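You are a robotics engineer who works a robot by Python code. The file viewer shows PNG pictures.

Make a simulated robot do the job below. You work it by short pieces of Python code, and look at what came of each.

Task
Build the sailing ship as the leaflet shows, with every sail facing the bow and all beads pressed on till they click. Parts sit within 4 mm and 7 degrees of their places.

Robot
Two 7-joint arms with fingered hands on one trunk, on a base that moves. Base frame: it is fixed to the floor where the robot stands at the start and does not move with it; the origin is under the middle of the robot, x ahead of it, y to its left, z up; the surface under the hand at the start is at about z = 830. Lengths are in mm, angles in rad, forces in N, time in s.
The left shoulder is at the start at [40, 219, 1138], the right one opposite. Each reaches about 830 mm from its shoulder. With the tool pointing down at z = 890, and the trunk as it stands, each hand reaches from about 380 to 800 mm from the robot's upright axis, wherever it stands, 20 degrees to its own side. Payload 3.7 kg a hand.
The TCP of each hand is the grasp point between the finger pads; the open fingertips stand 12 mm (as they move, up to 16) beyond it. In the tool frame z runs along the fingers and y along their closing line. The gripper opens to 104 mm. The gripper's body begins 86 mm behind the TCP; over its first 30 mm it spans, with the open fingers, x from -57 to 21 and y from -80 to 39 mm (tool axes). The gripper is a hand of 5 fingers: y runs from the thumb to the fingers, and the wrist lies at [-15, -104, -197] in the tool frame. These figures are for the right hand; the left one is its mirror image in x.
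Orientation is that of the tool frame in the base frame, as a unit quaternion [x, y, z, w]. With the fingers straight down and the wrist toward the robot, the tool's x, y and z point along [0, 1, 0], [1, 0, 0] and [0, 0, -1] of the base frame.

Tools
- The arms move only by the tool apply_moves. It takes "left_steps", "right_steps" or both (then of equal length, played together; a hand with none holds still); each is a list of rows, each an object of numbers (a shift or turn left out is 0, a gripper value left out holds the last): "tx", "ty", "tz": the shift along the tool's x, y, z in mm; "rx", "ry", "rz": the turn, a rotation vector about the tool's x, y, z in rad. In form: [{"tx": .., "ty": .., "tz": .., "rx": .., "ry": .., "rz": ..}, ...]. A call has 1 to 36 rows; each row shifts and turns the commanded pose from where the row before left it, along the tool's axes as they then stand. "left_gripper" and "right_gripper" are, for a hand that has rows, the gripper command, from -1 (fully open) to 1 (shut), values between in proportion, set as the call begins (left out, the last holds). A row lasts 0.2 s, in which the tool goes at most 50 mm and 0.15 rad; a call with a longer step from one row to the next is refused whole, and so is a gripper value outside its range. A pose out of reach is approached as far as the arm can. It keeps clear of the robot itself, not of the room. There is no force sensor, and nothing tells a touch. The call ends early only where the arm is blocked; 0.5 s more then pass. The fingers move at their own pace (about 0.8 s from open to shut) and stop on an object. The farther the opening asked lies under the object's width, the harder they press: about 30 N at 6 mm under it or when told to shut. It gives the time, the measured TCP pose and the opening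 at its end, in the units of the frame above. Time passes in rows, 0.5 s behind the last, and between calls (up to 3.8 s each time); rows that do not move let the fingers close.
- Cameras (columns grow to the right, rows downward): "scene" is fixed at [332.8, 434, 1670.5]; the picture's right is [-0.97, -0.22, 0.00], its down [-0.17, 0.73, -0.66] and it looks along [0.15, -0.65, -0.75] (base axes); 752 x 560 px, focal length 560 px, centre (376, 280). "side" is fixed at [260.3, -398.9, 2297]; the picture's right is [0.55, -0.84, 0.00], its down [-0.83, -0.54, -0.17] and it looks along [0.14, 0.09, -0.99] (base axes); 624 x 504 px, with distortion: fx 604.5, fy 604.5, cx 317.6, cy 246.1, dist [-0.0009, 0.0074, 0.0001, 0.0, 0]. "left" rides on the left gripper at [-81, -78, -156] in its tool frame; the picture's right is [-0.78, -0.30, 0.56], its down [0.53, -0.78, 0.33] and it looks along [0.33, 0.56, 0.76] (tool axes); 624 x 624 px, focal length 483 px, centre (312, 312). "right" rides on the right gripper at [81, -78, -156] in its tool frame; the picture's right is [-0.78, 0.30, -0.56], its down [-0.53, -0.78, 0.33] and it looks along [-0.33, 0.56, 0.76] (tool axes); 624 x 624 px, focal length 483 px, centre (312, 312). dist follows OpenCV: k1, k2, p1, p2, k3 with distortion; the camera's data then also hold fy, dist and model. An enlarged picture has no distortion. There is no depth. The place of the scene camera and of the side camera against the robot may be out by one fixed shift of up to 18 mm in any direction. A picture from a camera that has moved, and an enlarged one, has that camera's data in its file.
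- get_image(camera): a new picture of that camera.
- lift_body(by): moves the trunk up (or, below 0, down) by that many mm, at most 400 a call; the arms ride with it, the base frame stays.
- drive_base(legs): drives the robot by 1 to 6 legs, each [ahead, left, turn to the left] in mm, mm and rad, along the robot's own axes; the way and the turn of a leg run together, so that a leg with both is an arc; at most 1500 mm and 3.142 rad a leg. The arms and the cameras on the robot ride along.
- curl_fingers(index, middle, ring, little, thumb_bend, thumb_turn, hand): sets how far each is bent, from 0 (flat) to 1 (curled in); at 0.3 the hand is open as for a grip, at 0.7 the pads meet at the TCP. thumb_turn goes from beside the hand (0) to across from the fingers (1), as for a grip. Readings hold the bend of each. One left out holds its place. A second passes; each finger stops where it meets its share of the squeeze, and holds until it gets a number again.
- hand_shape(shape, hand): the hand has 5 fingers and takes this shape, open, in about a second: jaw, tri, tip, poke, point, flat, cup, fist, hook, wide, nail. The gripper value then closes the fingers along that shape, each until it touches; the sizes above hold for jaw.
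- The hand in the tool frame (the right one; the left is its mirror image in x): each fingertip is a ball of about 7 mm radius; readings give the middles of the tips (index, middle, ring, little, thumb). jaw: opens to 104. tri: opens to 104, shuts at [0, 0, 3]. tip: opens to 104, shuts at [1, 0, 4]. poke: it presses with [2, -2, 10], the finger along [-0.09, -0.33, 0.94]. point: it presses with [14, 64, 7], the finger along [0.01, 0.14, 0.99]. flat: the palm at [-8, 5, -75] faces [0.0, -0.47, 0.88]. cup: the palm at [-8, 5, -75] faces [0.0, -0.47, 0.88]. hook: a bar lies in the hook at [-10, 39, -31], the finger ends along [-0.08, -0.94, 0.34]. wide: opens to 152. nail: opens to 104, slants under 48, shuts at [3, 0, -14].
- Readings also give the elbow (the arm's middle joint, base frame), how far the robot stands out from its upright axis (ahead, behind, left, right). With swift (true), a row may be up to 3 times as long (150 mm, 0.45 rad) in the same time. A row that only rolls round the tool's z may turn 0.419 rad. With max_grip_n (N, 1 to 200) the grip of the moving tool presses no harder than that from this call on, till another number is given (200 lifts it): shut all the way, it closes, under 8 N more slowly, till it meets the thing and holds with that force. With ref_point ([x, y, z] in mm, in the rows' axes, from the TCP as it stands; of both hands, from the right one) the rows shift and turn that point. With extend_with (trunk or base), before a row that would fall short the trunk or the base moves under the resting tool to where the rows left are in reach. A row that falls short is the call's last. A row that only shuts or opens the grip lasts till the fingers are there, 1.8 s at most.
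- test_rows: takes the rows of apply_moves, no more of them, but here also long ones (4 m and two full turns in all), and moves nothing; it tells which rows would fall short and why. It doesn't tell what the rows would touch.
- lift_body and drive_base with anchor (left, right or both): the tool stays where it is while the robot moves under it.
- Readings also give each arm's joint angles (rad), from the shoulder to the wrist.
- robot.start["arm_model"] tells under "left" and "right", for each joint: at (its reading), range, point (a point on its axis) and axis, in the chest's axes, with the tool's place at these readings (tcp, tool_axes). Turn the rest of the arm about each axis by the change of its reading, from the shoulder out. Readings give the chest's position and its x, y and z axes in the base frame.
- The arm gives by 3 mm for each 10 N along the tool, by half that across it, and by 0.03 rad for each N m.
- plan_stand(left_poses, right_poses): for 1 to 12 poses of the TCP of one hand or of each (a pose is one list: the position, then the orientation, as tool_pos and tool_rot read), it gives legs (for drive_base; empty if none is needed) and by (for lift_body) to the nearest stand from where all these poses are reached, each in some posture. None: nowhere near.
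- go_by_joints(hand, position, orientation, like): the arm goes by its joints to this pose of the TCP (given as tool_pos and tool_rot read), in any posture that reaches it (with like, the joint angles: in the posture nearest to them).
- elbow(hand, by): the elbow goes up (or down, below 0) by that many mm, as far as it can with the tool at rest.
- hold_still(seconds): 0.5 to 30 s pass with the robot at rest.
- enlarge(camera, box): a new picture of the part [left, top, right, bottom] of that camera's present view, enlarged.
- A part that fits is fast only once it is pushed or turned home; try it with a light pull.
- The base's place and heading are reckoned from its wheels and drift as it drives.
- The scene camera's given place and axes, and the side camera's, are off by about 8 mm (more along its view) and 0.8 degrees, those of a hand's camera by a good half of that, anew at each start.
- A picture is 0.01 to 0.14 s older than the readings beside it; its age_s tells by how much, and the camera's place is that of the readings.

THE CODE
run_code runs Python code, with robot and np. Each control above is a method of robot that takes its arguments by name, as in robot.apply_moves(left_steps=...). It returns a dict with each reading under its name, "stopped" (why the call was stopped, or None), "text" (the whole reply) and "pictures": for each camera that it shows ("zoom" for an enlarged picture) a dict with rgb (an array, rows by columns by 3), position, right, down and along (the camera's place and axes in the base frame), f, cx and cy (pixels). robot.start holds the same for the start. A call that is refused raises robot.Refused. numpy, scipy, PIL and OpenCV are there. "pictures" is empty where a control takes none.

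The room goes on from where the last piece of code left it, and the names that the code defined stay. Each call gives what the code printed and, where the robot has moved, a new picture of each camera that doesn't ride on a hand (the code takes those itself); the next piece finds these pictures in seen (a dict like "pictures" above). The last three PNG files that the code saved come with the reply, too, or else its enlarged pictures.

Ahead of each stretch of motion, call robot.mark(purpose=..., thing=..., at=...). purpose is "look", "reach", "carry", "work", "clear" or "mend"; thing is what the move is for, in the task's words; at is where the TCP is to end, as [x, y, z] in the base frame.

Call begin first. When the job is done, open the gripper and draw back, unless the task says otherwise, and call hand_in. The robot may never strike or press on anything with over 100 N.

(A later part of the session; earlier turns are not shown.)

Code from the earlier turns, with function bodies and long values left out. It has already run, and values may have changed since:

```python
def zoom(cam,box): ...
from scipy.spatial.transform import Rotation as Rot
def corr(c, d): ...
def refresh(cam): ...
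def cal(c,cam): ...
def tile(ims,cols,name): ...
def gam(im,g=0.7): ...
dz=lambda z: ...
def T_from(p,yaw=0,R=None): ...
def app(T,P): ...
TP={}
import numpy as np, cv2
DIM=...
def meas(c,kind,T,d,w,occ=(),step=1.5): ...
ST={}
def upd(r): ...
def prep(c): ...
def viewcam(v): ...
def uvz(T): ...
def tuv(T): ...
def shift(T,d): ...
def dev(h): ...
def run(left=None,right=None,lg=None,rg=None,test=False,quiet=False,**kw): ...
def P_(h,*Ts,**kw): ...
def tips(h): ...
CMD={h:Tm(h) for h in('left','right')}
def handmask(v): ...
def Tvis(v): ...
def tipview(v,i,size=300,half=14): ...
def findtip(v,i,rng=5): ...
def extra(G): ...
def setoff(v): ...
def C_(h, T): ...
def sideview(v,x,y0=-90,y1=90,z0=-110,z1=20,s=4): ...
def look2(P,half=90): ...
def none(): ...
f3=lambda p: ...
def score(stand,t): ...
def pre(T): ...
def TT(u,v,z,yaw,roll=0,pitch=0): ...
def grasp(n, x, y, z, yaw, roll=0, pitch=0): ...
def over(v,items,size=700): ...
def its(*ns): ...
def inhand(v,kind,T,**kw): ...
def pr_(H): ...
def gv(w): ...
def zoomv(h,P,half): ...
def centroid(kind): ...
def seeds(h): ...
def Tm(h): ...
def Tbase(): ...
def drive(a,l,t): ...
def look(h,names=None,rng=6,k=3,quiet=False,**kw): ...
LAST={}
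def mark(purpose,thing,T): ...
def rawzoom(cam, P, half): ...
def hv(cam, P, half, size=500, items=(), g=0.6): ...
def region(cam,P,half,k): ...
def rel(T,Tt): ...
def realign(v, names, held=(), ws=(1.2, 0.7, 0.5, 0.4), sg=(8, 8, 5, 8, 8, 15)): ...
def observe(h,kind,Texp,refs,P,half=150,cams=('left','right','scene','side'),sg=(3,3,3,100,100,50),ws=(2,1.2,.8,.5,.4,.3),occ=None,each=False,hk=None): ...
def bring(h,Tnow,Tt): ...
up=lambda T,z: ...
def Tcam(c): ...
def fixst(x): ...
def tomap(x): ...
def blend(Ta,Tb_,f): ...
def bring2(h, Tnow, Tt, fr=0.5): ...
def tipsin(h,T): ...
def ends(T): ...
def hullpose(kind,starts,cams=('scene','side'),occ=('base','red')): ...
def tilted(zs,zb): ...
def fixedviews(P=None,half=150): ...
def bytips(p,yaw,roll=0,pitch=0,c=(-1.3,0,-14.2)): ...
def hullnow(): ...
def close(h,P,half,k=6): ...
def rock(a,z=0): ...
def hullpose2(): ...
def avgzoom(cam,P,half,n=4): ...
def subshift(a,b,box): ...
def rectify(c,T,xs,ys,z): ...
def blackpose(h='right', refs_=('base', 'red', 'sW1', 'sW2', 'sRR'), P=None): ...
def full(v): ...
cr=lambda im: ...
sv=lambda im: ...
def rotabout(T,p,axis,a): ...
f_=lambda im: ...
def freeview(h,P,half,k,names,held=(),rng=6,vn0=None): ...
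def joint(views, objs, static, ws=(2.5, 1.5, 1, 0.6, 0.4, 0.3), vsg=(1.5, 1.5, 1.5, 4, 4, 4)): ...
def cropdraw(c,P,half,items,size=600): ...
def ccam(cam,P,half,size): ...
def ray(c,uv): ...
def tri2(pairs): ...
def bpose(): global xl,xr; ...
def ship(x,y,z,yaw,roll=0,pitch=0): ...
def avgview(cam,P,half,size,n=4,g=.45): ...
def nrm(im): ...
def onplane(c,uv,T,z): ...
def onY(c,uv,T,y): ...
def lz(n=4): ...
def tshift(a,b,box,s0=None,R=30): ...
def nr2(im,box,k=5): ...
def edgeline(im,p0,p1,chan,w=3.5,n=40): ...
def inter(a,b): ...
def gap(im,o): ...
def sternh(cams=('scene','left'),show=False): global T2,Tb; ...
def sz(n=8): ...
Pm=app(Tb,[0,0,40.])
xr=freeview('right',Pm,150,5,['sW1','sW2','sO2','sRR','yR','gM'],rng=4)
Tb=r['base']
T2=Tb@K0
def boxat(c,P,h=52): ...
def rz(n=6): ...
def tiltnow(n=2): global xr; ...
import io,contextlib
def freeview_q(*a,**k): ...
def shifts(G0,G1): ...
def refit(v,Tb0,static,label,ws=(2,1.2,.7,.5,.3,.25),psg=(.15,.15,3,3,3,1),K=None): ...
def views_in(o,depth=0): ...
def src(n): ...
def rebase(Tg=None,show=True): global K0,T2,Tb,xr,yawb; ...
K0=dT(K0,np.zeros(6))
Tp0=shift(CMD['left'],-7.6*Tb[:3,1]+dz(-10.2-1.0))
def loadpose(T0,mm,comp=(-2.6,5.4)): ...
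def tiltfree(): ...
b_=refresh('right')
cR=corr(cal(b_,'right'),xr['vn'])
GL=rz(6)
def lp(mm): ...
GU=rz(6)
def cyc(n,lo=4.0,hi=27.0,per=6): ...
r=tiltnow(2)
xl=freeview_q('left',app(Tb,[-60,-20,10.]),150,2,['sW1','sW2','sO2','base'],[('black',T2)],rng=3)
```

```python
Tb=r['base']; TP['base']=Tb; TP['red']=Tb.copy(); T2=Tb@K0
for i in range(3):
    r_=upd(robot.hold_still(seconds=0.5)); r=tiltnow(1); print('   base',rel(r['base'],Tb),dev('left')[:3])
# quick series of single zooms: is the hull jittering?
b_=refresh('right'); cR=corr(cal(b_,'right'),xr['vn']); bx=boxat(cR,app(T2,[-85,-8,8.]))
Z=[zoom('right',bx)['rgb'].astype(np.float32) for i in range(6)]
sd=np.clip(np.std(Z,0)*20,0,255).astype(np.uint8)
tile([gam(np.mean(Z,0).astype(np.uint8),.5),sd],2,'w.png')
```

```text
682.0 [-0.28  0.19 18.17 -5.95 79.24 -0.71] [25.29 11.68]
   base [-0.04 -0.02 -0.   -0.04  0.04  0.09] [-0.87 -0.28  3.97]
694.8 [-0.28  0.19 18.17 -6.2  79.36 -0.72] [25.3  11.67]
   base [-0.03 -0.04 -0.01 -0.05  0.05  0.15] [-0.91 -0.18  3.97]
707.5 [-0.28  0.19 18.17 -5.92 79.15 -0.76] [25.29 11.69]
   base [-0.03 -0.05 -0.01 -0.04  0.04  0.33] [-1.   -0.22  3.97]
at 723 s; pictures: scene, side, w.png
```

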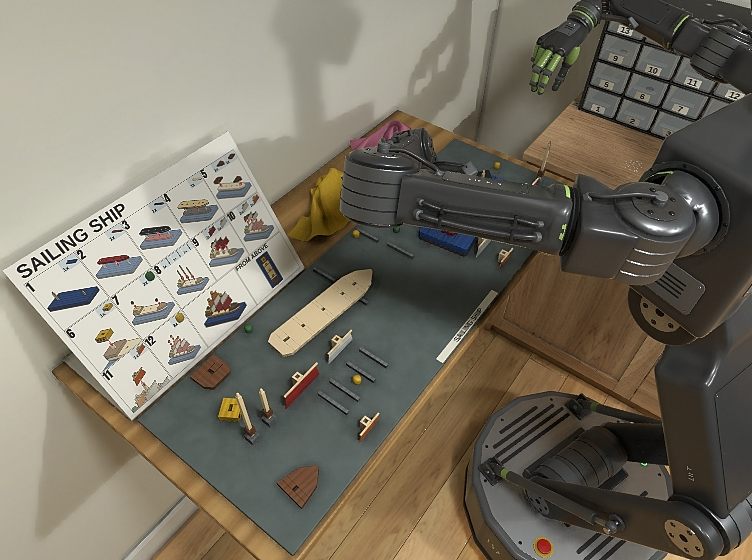

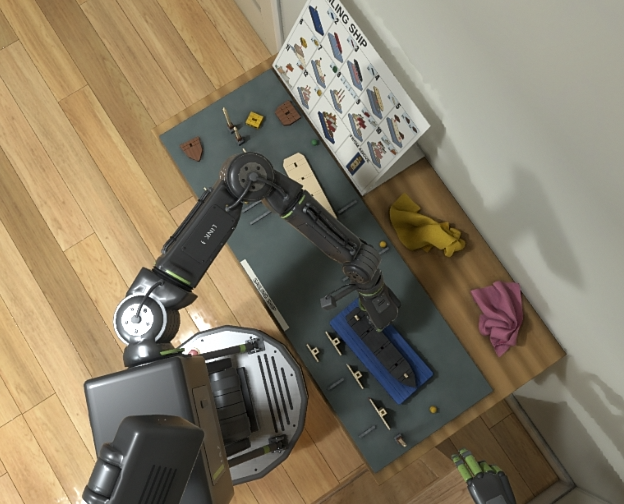

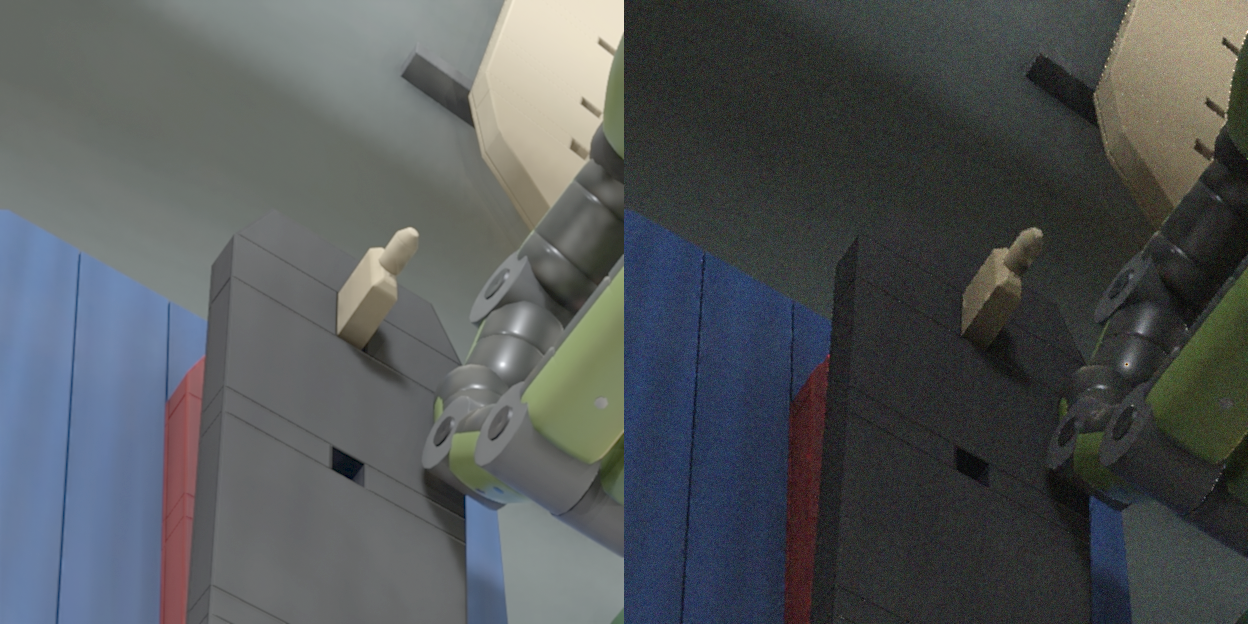

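```python
Tp0_port=Tp0.copy()
pe2=app(T2,[-80,-22.3,8.])
Te2=bytips(pe2+dz(8.8),uvz(Tb)[3]-23.5,0,4.6,c=(-3.0,-2.2,-14.4)); Te2=rotabout(Te2,pe2,Tb[:3,0],0.10); print(tuv(Te2))
Tc2=C_('left',shift(Te2,dz(9)))
mark('mend','black hull',Tc2)
run(left=P_('left',shift(Tp0,dz(30)),shift(Tc2,dz(22)),Tc2,vmax=22,wmax=0.1,acc=9,rnd=6))
print(tips('left')[[0,1,4]])
xl=freeview_q('left',app(Tb,[-60,-20,10.]),150,3,['sW1','sW2','sO2','base'],[('black',T2)],rng=3); LAST['left']=xl; setoff(xl)
print('tips in plank',app(np.linalg.inv(T2)@Tvis(xl),tips('left'))[[0,1,4]],ST['time'])
r=tiltnow(2); print('base',rel(r['base'],Tb))
tile([over(xr,[('base',r['base']),('black',r['black'])],1000),hv('left',pe2+dz(8),45,1000)],2,'w.png')
```

```text
[ 493.54 -266.2   888.46  -82.8 ]
left t 725.3 rows 7 cmd [ 493.31 -268.56  896.39  -83.37] dev [-1.29  1.17  2.11  0.84  1.91  7.16] w 0.0
[[ -5.6   2.  -13.2]
 [  7.9  -3.9 -52.8]
 [ -1.   -5.5 -15.4]]
tips in plank [[-76.51 -24.97  25.04]
 [-82.45 -15.67  65.82]
 [-84.05 -20.67  27.71]] 725.3
725.3 [-0.3   0.16 18.18 -7.45 79.33 -0.8 ] [25.31 11.68]
725.3 [-0.3   0.16 18.18 -7.66 79.45 -0.82] [25.32 11.67]
base [-0.06 -0.05 -0.   -0.04  0.07  0.29]
at 760 s; pictures: scene, side, w.png
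```

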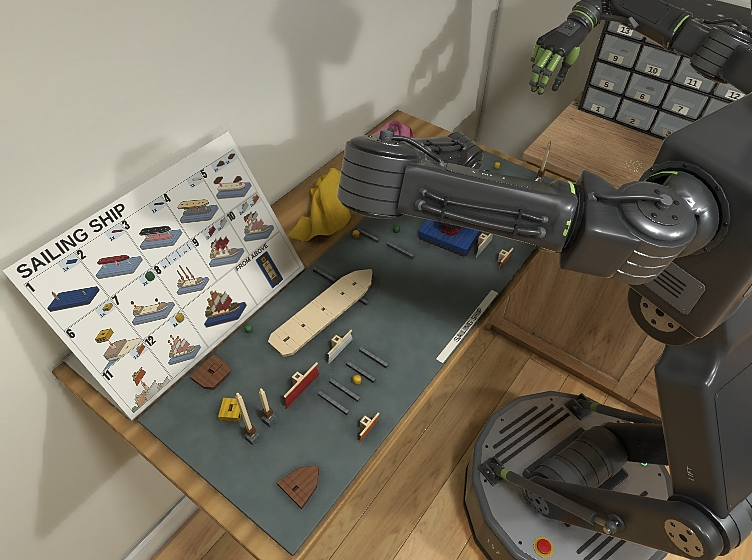

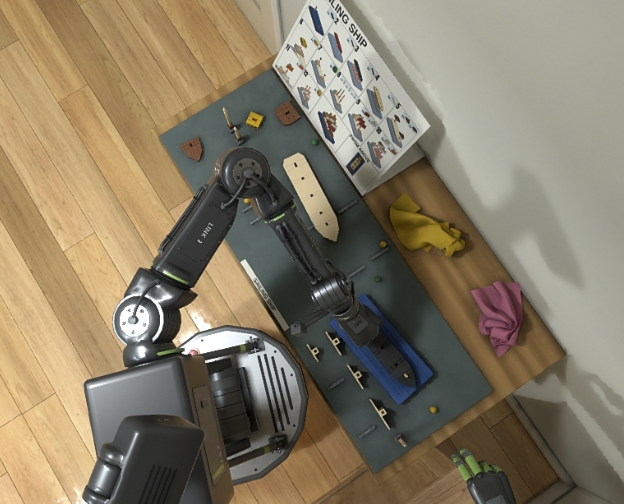

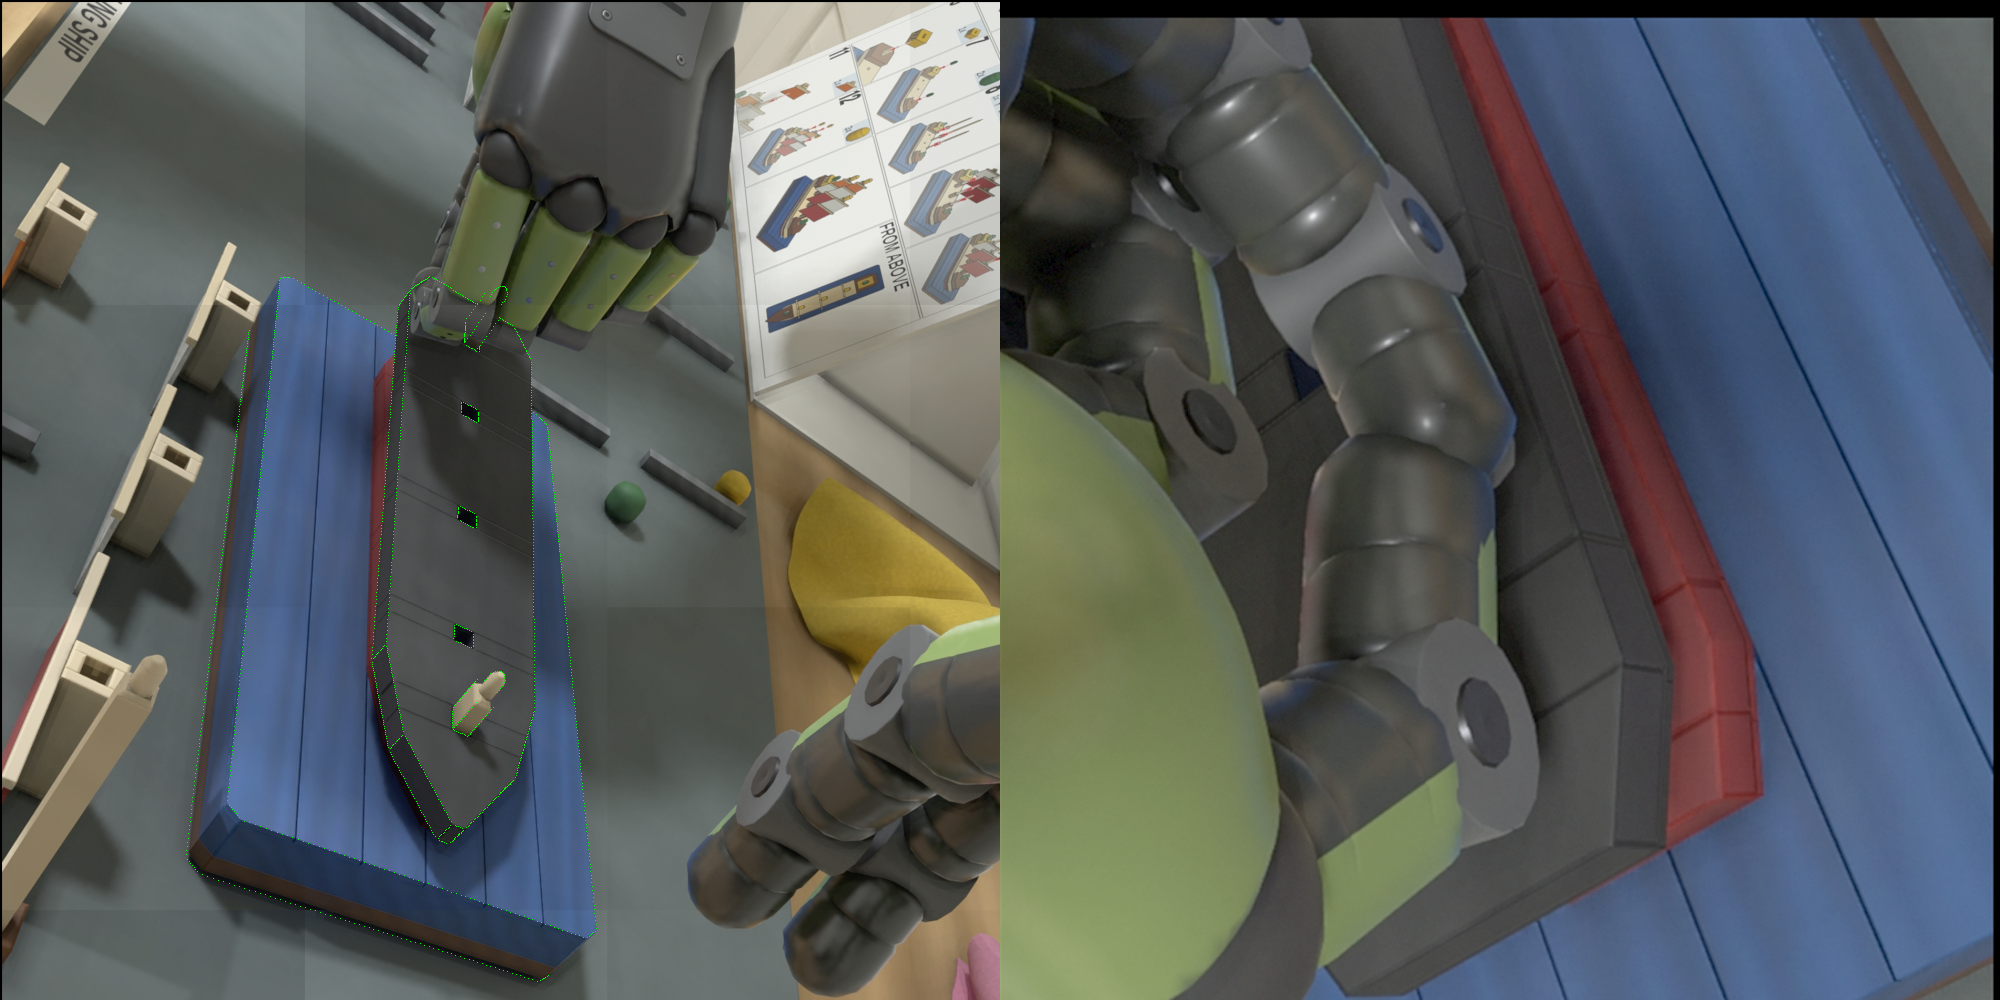

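```python
Tp0=shift(CMD['left'],1.0*Tb[:3,1]+dz(-8.0)); Tp0_stb=Tp0.copy()
def lp(mm): return loadpose(Tp0,mm,(-2.0,5.4))
mark('mend','black hull',lp(25))
run(left=P_('left',shift(Tp0,dz(3)),Tp0,lp(25),vmax=4,acc=2.5,vend=1.0,rnd=1))
print(tips('left')[[0,1,4]])
r=tiltnow(2); print('base',rel(r['base'],Tb))
xl=freeview_q('left',app(Tb,[-60,-20,10.]),150,3,['sW1','sW2','sO2','base'],[('black',T2)],rng=3); LAST['left']=xl
print('tips in plank',app(np.linalg.inv(T2)@Tvis(xl),tips('left'))[[0,1,4]],ST['time'])
tile([over(xr,[('base',r['base']),('black',r['black'])],1000),hv('left',pe2+dz(4),45,1000)],2,'w.png')
```

```text
left t 763.2 rows 11 cmd [ 492.31 -263.04  863.39  -83.37] dev [ -0.77  -5.21  22.91 -28.17  -5.72   5.69] w 0.0
[[ -5.    1.8 -14.9]
 [  7.8  -2.2 -58.1]
 [ -0.2  -5.8 -17. ]]
763.2 [-0.29  0.17 18.19  3.84 79.19 -1.6 ] [25.31 11.7 ]
763.2 [-0.29  0.18 18.19  3.88 79.16 -1.56] [25.3 11.7]
base [ 0.07 -0.11 -0.01 -0.04  0.03  0.31]
tips in plank [[-76.22 -24.21  14.9 ]
 [-81.47 -16.28  59.12]
 [-83.91 -19.72  17.3 ]] 763.2
at 763 s; pictures: scene, side, w.png
```

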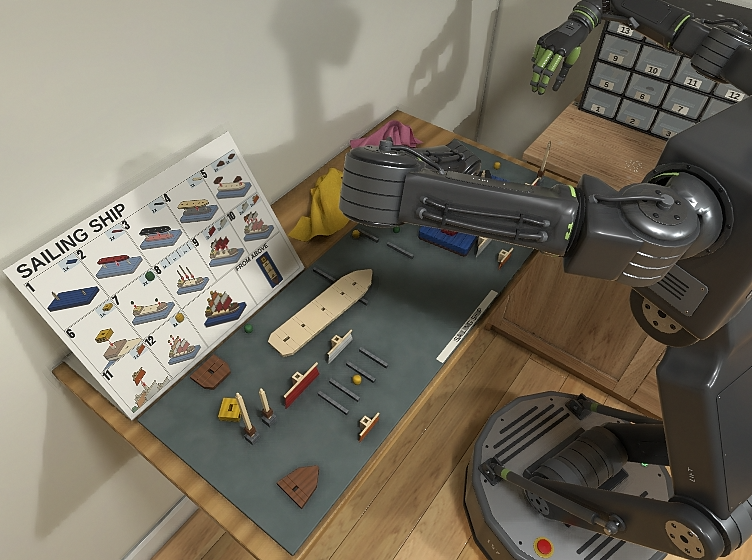

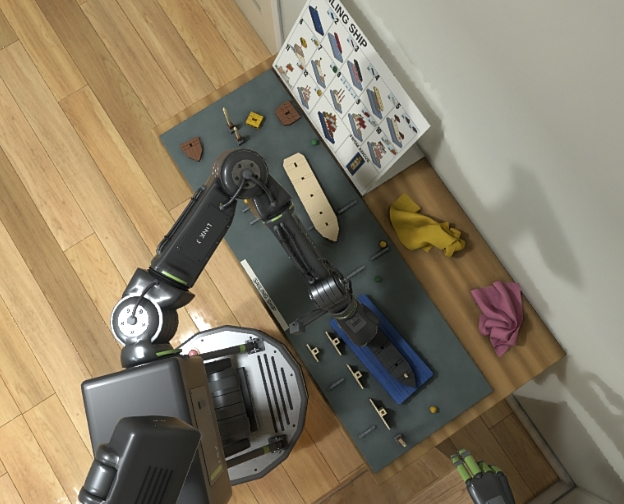

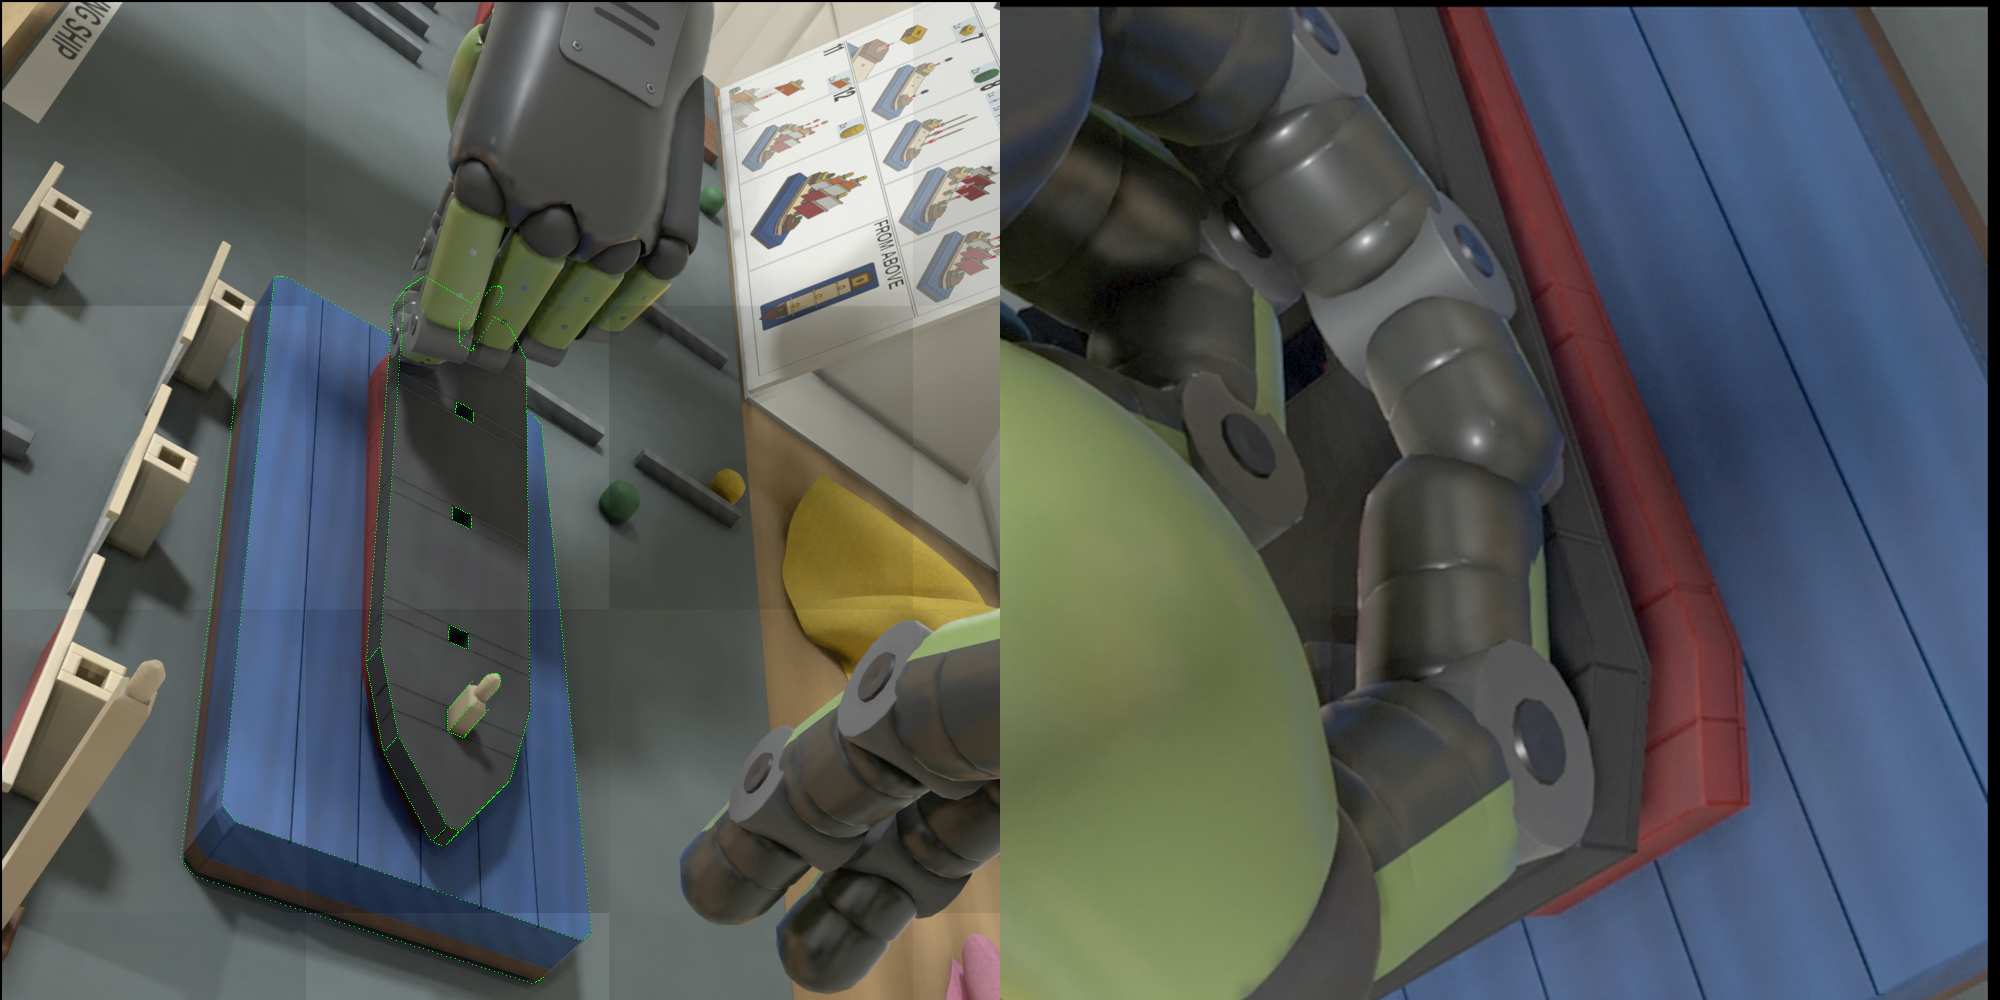

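```python
from scipy.spatial.transform import Slerp
def noroll(K):
    a=rel(K,np.eye(4)); return T_from([-0.29,0.18,a[2]],R=Rot.from_rotvec([0,a[4]/1000,-0.0012]).as_matrix())
Tb=r['base']; TP['base']=Tb; TP['red']=Tb.copy(); K0=noroll(np.linalg.inv(Tb)@r['black']); T2=Tb@K0
XS=31.0
KS={+1:np.linalg.inv(T2)@shift(Tp0_port,XS*T2[:3,0]-1.2*T2[:3,1]), -1:np.linalg.inv(T2)@shift(Tp0_stb,XS*T2[:3,0])}
CP={+1:(-2.9,5.4),-1:(-2.0,5.4)}
def side(s,mm): 
    T=T2@KS[s]; return loadpose(T,mm,CP[s]) if mm>0 else shift(T,dz(-mm))
def mix(A,B,f):
    R=Slerp([0,1],Rot.from_matrix([A[:3,:3],B[:3,:3]]))(f).as_matrix(); return T_from(A[:3,3]*(1-f)+B[:3,3]*f,R=R)
def hop(s,hi=26.0):   # from the loaded edge -s over to edge s
    A,B=side(-s,-7),side(s,-7)
    return [side(-s,14),side(-s,-3),mix(A,B,.35),mix(A,B,.85),side(s,-2),side(s,9),side(s,21),side(s,hi),side(s,hi)]
first=[lp(14),lp(0),shift(Tp0,dz(6)),shift(Tp0,dz(7)+0.6*XS*T2[:3,0]),mix(side(-1,-7),side(1,-7),.15)]+hop(+1)[2:]
seq=first+hop(-1)+hop(+1); cur=+1
print(len(seq))
mark('mend','black hull',seq[-1])
run(left=seq); print(tips('left')[[0,4]])
r=tiltnow(2); print('base',rel(r['base'],Tb))
xl=freeview_q('left',app(Tb,[-60,-20,10.]),150,3,['sW1','sW2','sO2','base'],[('black',T2)],rng=3); LAST['left']=xl
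print('tips in plank',app(np.linalg.inv(r['black'])@Tvis(xl),tips('left'))[[0,1,4]],ST['time'])
tile([over(xr,[('base',r['base']),('black',r['black'])],900),hv('left',app(T2,[-50,22,12.]),50,900)],2,'w.png')
```

```text
30
left t 769.7 rows 30 cmd [ 535.25 -288.56  857.98  -84.87] dev [  2.66  -5.11  23.82 -30.49  -2.53  14.61] w 0.0
[[ -5.    1.8 -14.9]
 [ -0.2  -5.8 -17. ]]
769.7 [ -0.3    0.16  18.15 -17.54  77.19   0.09] [25.09 11.83]
769.7 [ -0.3    0.16  18.15 -17.28  77.29   0.17] [25.1  11.82]
base [ 0.03  0.13 -0.   -0.04  0.04 -0.06]
tips in plank [[-44.46  20.2   14.88]
 [-49.24  37.28  56.29]
 [-52.04  25.26  16.37]] 769.7
at 770 s; pictures: scene, side, w.png
```

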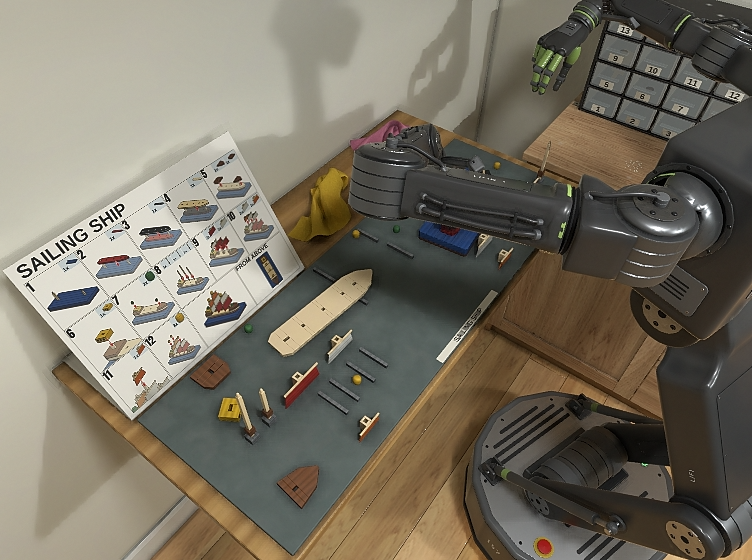

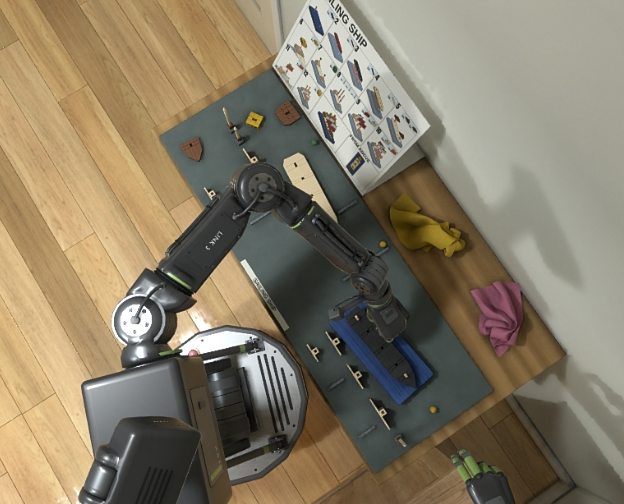

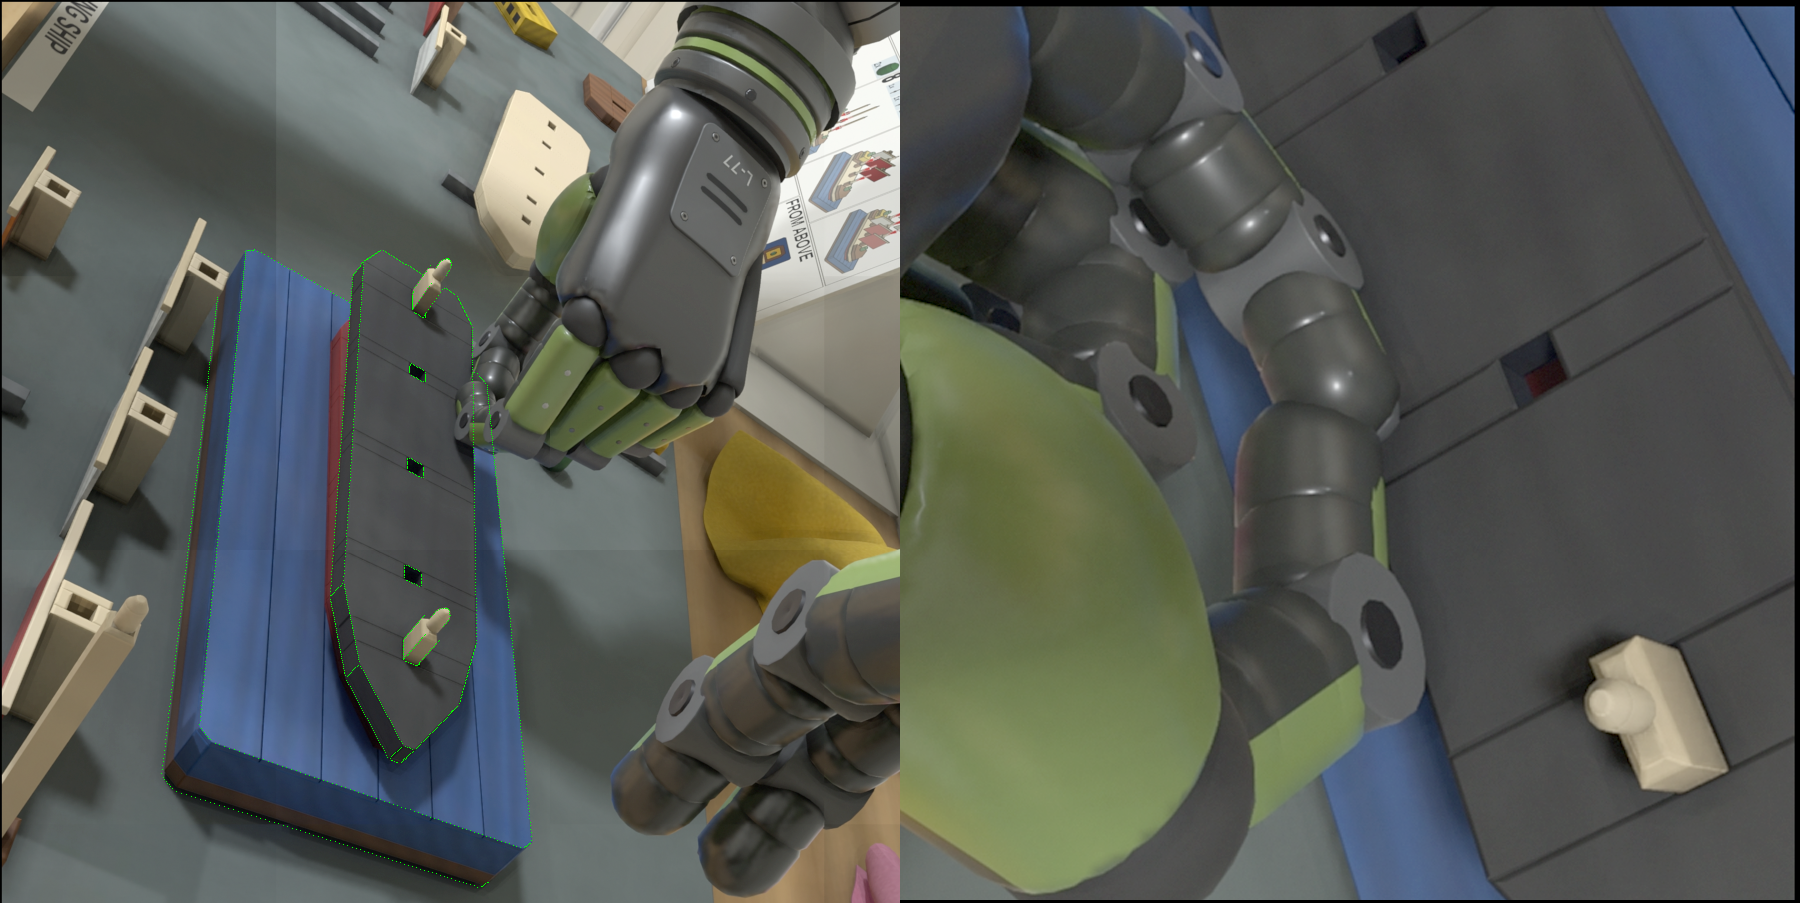

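```python
def track():
    global xr,Tb,K0,T2,r
    xr=freeview_q('right',Pm,150,5,['sW1','sW2','sO2','sRR','yR','gM','base'],[('black',T2)],rng=2,vn0=xr['vn'])
    best=None
    a=rel(K0,np.eye(4))
    starts=[K0]+[T_from([-0.15,0,z],R=Rot.from_rotvec([0,p/1000,0]).as_matrix()) for z,p in((a[2]-.5,a[4]-14),(a[2]-3.5,45),(8,0))]
    for K in starts:
        with contextlib.redirect_stdout(io.StringIO()):
            q=joint([xr],dict(base=['base',Tb,(1,1,.05,.3,.3,8),None],black=['black',K,(.2,.2,4,50,30,2),'base']),['sW1','sW2','sO2','sRR','yR','gM'],ws=(2.5,1.5,1,.6,.4,.3))
        n=len(meas(prep(viewcam(xr)),'black',q['black'],DIM,0.3,[('base',q['base'])])[0])
        if best is None or n>best[0]+15: best=(n,q)
    r=best[1]; Kk=np.linalg.inv(r['base'])@r['black']
    print(ST['time'],best[0],rel(r['black'],r['base']),app(Kk,[[-90,0,0],[82,0,0]])[:,2],'base',rel(r['base'],Tb)[[0,1,5]])
    Tb=r['base']; TP['base']=Tb; TP['red']=Tb.copy(); K0=noroll(Kk); T2=Tb@K0
def batch(n=4,hi=26.0):
    global cur
    seq=[]
    for i in range(n): cur=-cur; seq+=hop(cur,hi)
    mark('mend','black hull',seq[-1]); run(left=seq)
Tb=r['base']; K0=noroll(np.linalg.inv(Tb)@r['black']); T2=Tb@K0; TP['base']=Tb
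batch(4); print(tips('left')[[0,4]]); track()
xl=freeview_q('left',app(Tb,[-60,-20,10.]),150,3,['sW1','sW2','sO2','base'],[('black',T2)],rng=3); LAST['left']=xl
print('tips in plank',app(np.linalg.inv(r['black'])@Tvis(xl),tips('left'))[[0,4]],ST['time'])
tile([over(xr,[('base',r['base']),('black',r['black'])],800)],1,'w.png')
```

```text
left t 777.4 rows 36 cmd [ 535.39 -288.56  857.86  -84.88] dev [  2.93  -5.03  23.44 -30.83  -2.73  10.81] w 0.0
[[ -5.    1.8 -14.9]
 [ -0.2  -5.8 -17. ]]
777.4 376 [ -0.33   0.1   18.12 -29.77  74.48   0.48] [24.81 12.02] base [ 0.17  0.08 -0.07]
tips in plank [[-44.92  20.53  15.14]
 [-52.49  25.58  16.7 ]] 777.4
at 777 s; pictures: scene, side, w.png
```

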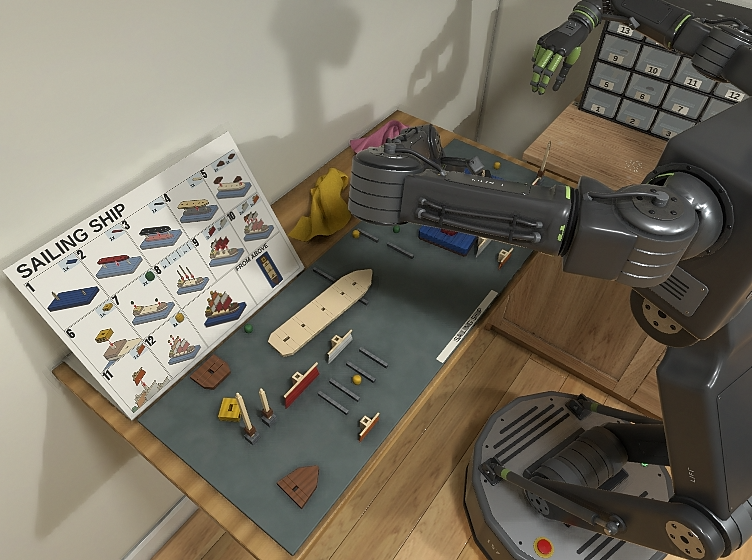

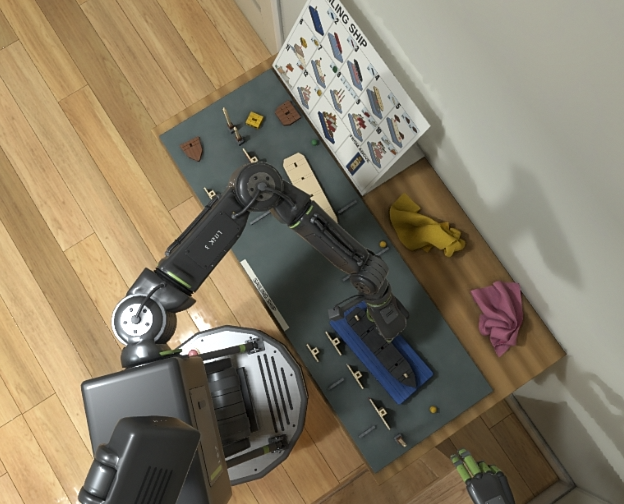

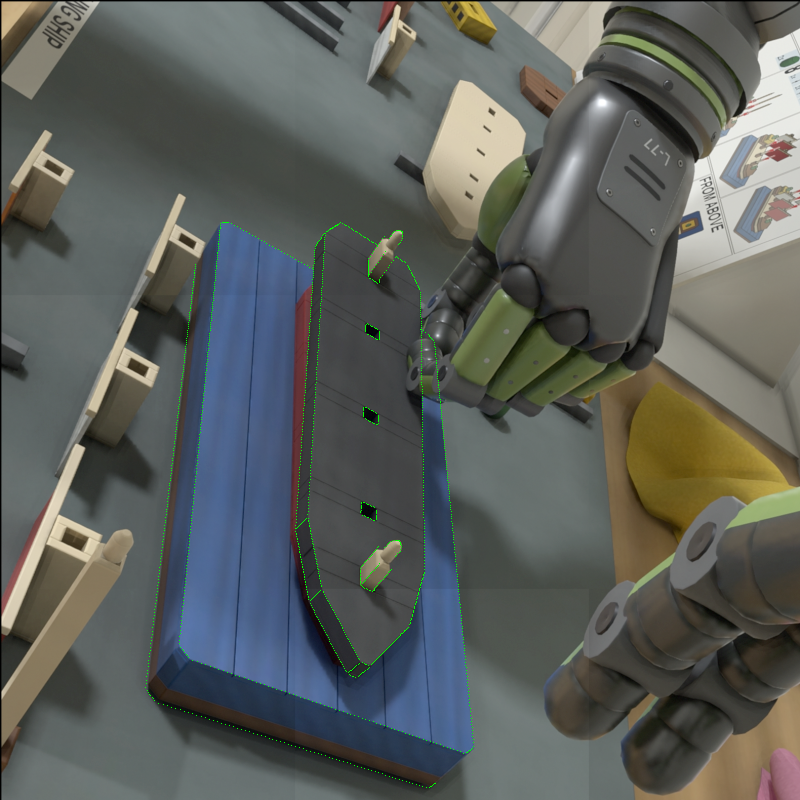

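```python
batch(4); track()
if rel(K0,np.eye(4))[4]>66 and rel(K0,np.eye(4))[2]>17:
    batch(4); track()
print(tips('left')[[0,4]])
tile([over(xr,[('base',r['base']),('black',r['black'])],800)],1,'w.png')
```

```text
left t 785.1 rows 36 cmd [ 535.5  -288.71  857.69  -84.88] dev [ -0.12  -2.13  10.21 -15.23   3.17   6.11] w 0.0
785.1 409 [ -0.22  -0.13   8.99 -46.97  -0.4   -0.87] [8.95 9.02] base [-0.23  0.11 -0.42]
[[ -5.   -1.8 -16.8]
 [  4.   -3.3 -18. ]]
at 785 s; pictures: scene, side, w.png
```

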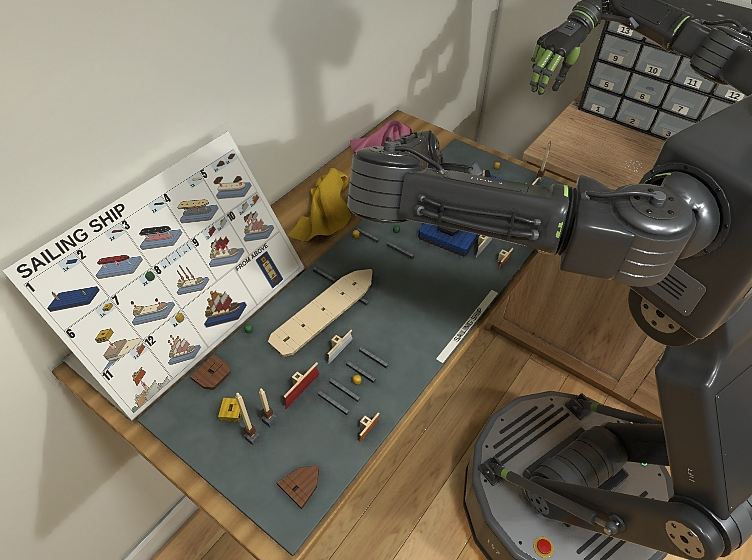

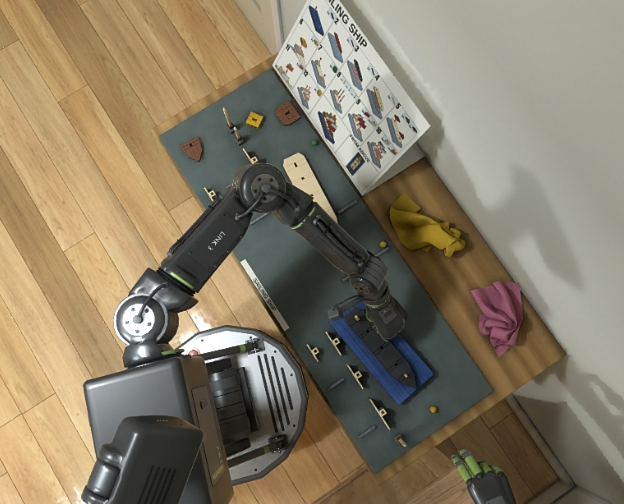

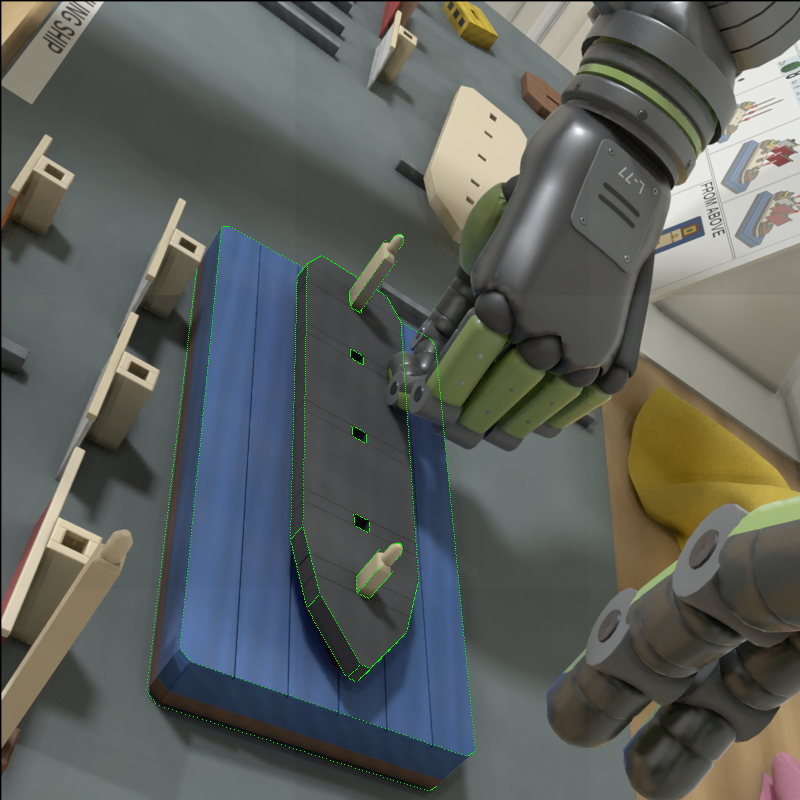

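```python
import subprocess
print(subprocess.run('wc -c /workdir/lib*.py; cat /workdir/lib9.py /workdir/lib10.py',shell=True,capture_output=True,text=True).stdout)
```

```text
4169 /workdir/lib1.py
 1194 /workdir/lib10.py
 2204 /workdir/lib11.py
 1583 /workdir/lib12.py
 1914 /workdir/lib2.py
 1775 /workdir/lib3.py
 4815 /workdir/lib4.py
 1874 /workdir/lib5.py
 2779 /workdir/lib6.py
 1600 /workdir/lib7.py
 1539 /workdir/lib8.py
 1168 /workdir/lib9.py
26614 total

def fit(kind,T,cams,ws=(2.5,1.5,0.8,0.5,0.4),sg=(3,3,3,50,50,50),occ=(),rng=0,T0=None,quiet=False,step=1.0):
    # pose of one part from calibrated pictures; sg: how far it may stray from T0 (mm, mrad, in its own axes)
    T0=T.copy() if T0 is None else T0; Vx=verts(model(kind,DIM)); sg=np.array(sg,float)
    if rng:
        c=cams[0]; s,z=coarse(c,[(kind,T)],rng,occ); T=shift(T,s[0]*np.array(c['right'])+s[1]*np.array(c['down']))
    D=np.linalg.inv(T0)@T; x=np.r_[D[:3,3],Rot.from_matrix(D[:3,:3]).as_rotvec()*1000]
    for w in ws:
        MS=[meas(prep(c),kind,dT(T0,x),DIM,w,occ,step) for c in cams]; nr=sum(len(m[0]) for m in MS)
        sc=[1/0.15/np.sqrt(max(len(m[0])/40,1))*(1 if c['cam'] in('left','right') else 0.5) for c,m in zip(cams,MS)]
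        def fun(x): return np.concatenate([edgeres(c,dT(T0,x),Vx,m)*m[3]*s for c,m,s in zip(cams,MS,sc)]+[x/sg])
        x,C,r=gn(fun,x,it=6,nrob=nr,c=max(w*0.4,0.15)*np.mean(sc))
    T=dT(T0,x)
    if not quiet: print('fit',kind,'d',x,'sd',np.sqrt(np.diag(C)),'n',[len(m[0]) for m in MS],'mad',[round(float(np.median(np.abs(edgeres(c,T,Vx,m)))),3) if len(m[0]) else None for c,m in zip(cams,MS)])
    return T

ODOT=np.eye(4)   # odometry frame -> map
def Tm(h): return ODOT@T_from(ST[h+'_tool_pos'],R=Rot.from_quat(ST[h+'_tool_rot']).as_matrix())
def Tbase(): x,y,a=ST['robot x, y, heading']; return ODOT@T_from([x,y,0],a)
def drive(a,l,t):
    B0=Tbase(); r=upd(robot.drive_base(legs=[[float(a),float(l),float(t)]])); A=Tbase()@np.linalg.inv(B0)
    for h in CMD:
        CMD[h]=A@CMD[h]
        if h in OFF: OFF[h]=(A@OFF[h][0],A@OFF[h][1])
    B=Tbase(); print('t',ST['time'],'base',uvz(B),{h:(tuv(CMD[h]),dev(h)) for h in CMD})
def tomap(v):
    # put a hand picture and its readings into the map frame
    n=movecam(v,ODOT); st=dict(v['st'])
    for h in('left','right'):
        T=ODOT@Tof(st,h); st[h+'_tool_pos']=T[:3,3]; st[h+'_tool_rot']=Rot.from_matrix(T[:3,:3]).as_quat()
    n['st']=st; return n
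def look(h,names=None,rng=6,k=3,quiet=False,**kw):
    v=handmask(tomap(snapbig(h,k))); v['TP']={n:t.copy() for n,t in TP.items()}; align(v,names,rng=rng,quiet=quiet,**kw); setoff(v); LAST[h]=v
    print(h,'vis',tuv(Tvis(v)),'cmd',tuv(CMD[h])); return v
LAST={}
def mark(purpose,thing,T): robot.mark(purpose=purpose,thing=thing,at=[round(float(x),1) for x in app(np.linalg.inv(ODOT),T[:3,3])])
at 785 s; pictures: none, as the robot has not moved
```

```python
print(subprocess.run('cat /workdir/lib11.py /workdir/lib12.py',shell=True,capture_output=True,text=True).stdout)
```

```text
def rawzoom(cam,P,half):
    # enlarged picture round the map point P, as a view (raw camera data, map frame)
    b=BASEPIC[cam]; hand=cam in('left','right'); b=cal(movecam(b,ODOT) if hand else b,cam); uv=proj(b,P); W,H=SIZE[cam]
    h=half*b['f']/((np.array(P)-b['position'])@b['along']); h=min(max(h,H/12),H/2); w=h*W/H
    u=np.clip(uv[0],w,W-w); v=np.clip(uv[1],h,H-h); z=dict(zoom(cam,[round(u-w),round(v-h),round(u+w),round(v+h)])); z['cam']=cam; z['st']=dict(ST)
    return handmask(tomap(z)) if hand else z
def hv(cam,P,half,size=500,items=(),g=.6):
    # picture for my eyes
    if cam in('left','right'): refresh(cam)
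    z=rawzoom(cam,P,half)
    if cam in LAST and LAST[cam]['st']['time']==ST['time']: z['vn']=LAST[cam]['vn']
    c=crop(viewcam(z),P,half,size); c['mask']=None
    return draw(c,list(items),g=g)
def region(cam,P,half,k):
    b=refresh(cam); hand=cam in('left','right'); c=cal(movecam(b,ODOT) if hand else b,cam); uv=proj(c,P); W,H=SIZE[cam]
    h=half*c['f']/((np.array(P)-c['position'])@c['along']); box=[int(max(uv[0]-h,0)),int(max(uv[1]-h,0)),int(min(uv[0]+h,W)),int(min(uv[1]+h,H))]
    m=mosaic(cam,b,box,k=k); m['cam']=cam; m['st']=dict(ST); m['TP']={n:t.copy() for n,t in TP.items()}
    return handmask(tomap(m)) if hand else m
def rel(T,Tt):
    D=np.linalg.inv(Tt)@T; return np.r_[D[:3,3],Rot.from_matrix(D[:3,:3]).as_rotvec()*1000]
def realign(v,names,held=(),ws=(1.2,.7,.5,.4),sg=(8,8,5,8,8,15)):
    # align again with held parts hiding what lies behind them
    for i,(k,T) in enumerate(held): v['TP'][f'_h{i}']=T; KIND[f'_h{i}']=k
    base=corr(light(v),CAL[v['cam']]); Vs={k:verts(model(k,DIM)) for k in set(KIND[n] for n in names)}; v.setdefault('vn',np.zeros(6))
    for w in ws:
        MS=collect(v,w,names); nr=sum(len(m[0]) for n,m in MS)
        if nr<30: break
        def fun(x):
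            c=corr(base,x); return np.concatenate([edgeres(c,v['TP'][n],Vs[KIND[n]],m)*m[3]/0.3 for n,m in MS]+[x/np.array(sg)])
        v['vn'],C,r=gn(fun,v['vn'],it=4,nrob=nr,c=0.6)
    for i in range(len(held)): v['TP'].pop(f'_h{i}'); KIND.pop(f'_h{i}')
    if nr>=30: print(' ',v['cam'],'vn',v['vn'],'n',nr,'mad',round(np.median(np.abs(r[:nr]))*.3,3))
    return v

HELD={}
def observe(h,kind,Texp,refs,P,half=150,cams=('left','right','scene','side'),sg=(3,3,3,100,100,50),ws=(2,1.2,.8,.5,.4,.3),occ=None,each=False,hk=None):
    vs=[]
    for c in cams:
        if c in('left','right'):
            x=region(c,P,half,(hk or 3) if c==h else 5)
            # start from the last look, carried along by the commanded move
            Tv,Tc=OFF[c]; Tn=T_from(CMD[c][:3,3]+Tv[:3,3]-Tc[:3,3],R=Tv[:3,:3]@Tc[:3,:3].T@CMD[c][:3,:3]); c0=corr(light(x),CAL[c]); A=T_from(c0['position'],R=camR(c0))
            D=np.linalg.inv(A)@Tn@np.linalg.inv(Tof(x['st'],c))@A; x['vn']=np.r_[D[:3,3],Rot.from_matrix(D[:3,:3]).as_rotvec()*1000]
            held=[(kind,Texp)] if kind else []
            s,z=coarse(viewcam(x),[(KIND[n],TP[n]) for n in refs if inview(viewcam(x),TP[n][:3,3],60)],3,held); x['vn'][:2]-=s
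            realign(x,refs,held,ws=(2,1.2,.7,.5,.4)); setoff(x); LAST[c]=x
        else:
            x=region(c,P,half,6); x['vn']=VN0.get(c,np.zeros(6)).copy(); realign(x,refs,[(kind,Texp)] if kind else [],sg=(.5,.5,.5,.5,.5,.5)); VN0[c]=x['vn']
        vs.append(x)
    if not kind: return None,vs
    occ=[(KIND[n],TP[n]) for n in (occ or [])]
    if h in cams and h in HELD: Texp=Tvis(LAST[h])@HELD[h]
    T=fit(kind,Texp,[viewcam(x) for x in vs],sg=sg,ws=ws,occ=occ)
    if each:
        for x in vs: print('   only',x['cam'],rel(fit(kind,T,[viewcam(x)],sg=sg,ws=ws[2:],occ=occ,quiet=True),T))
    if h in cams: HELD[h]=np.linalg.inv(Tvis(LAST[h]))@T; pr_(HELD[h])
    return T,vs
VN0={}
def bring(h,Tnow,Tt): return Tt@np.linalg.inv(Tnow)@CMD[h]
at 785 s; pictures: none, as the robot has not moved
```

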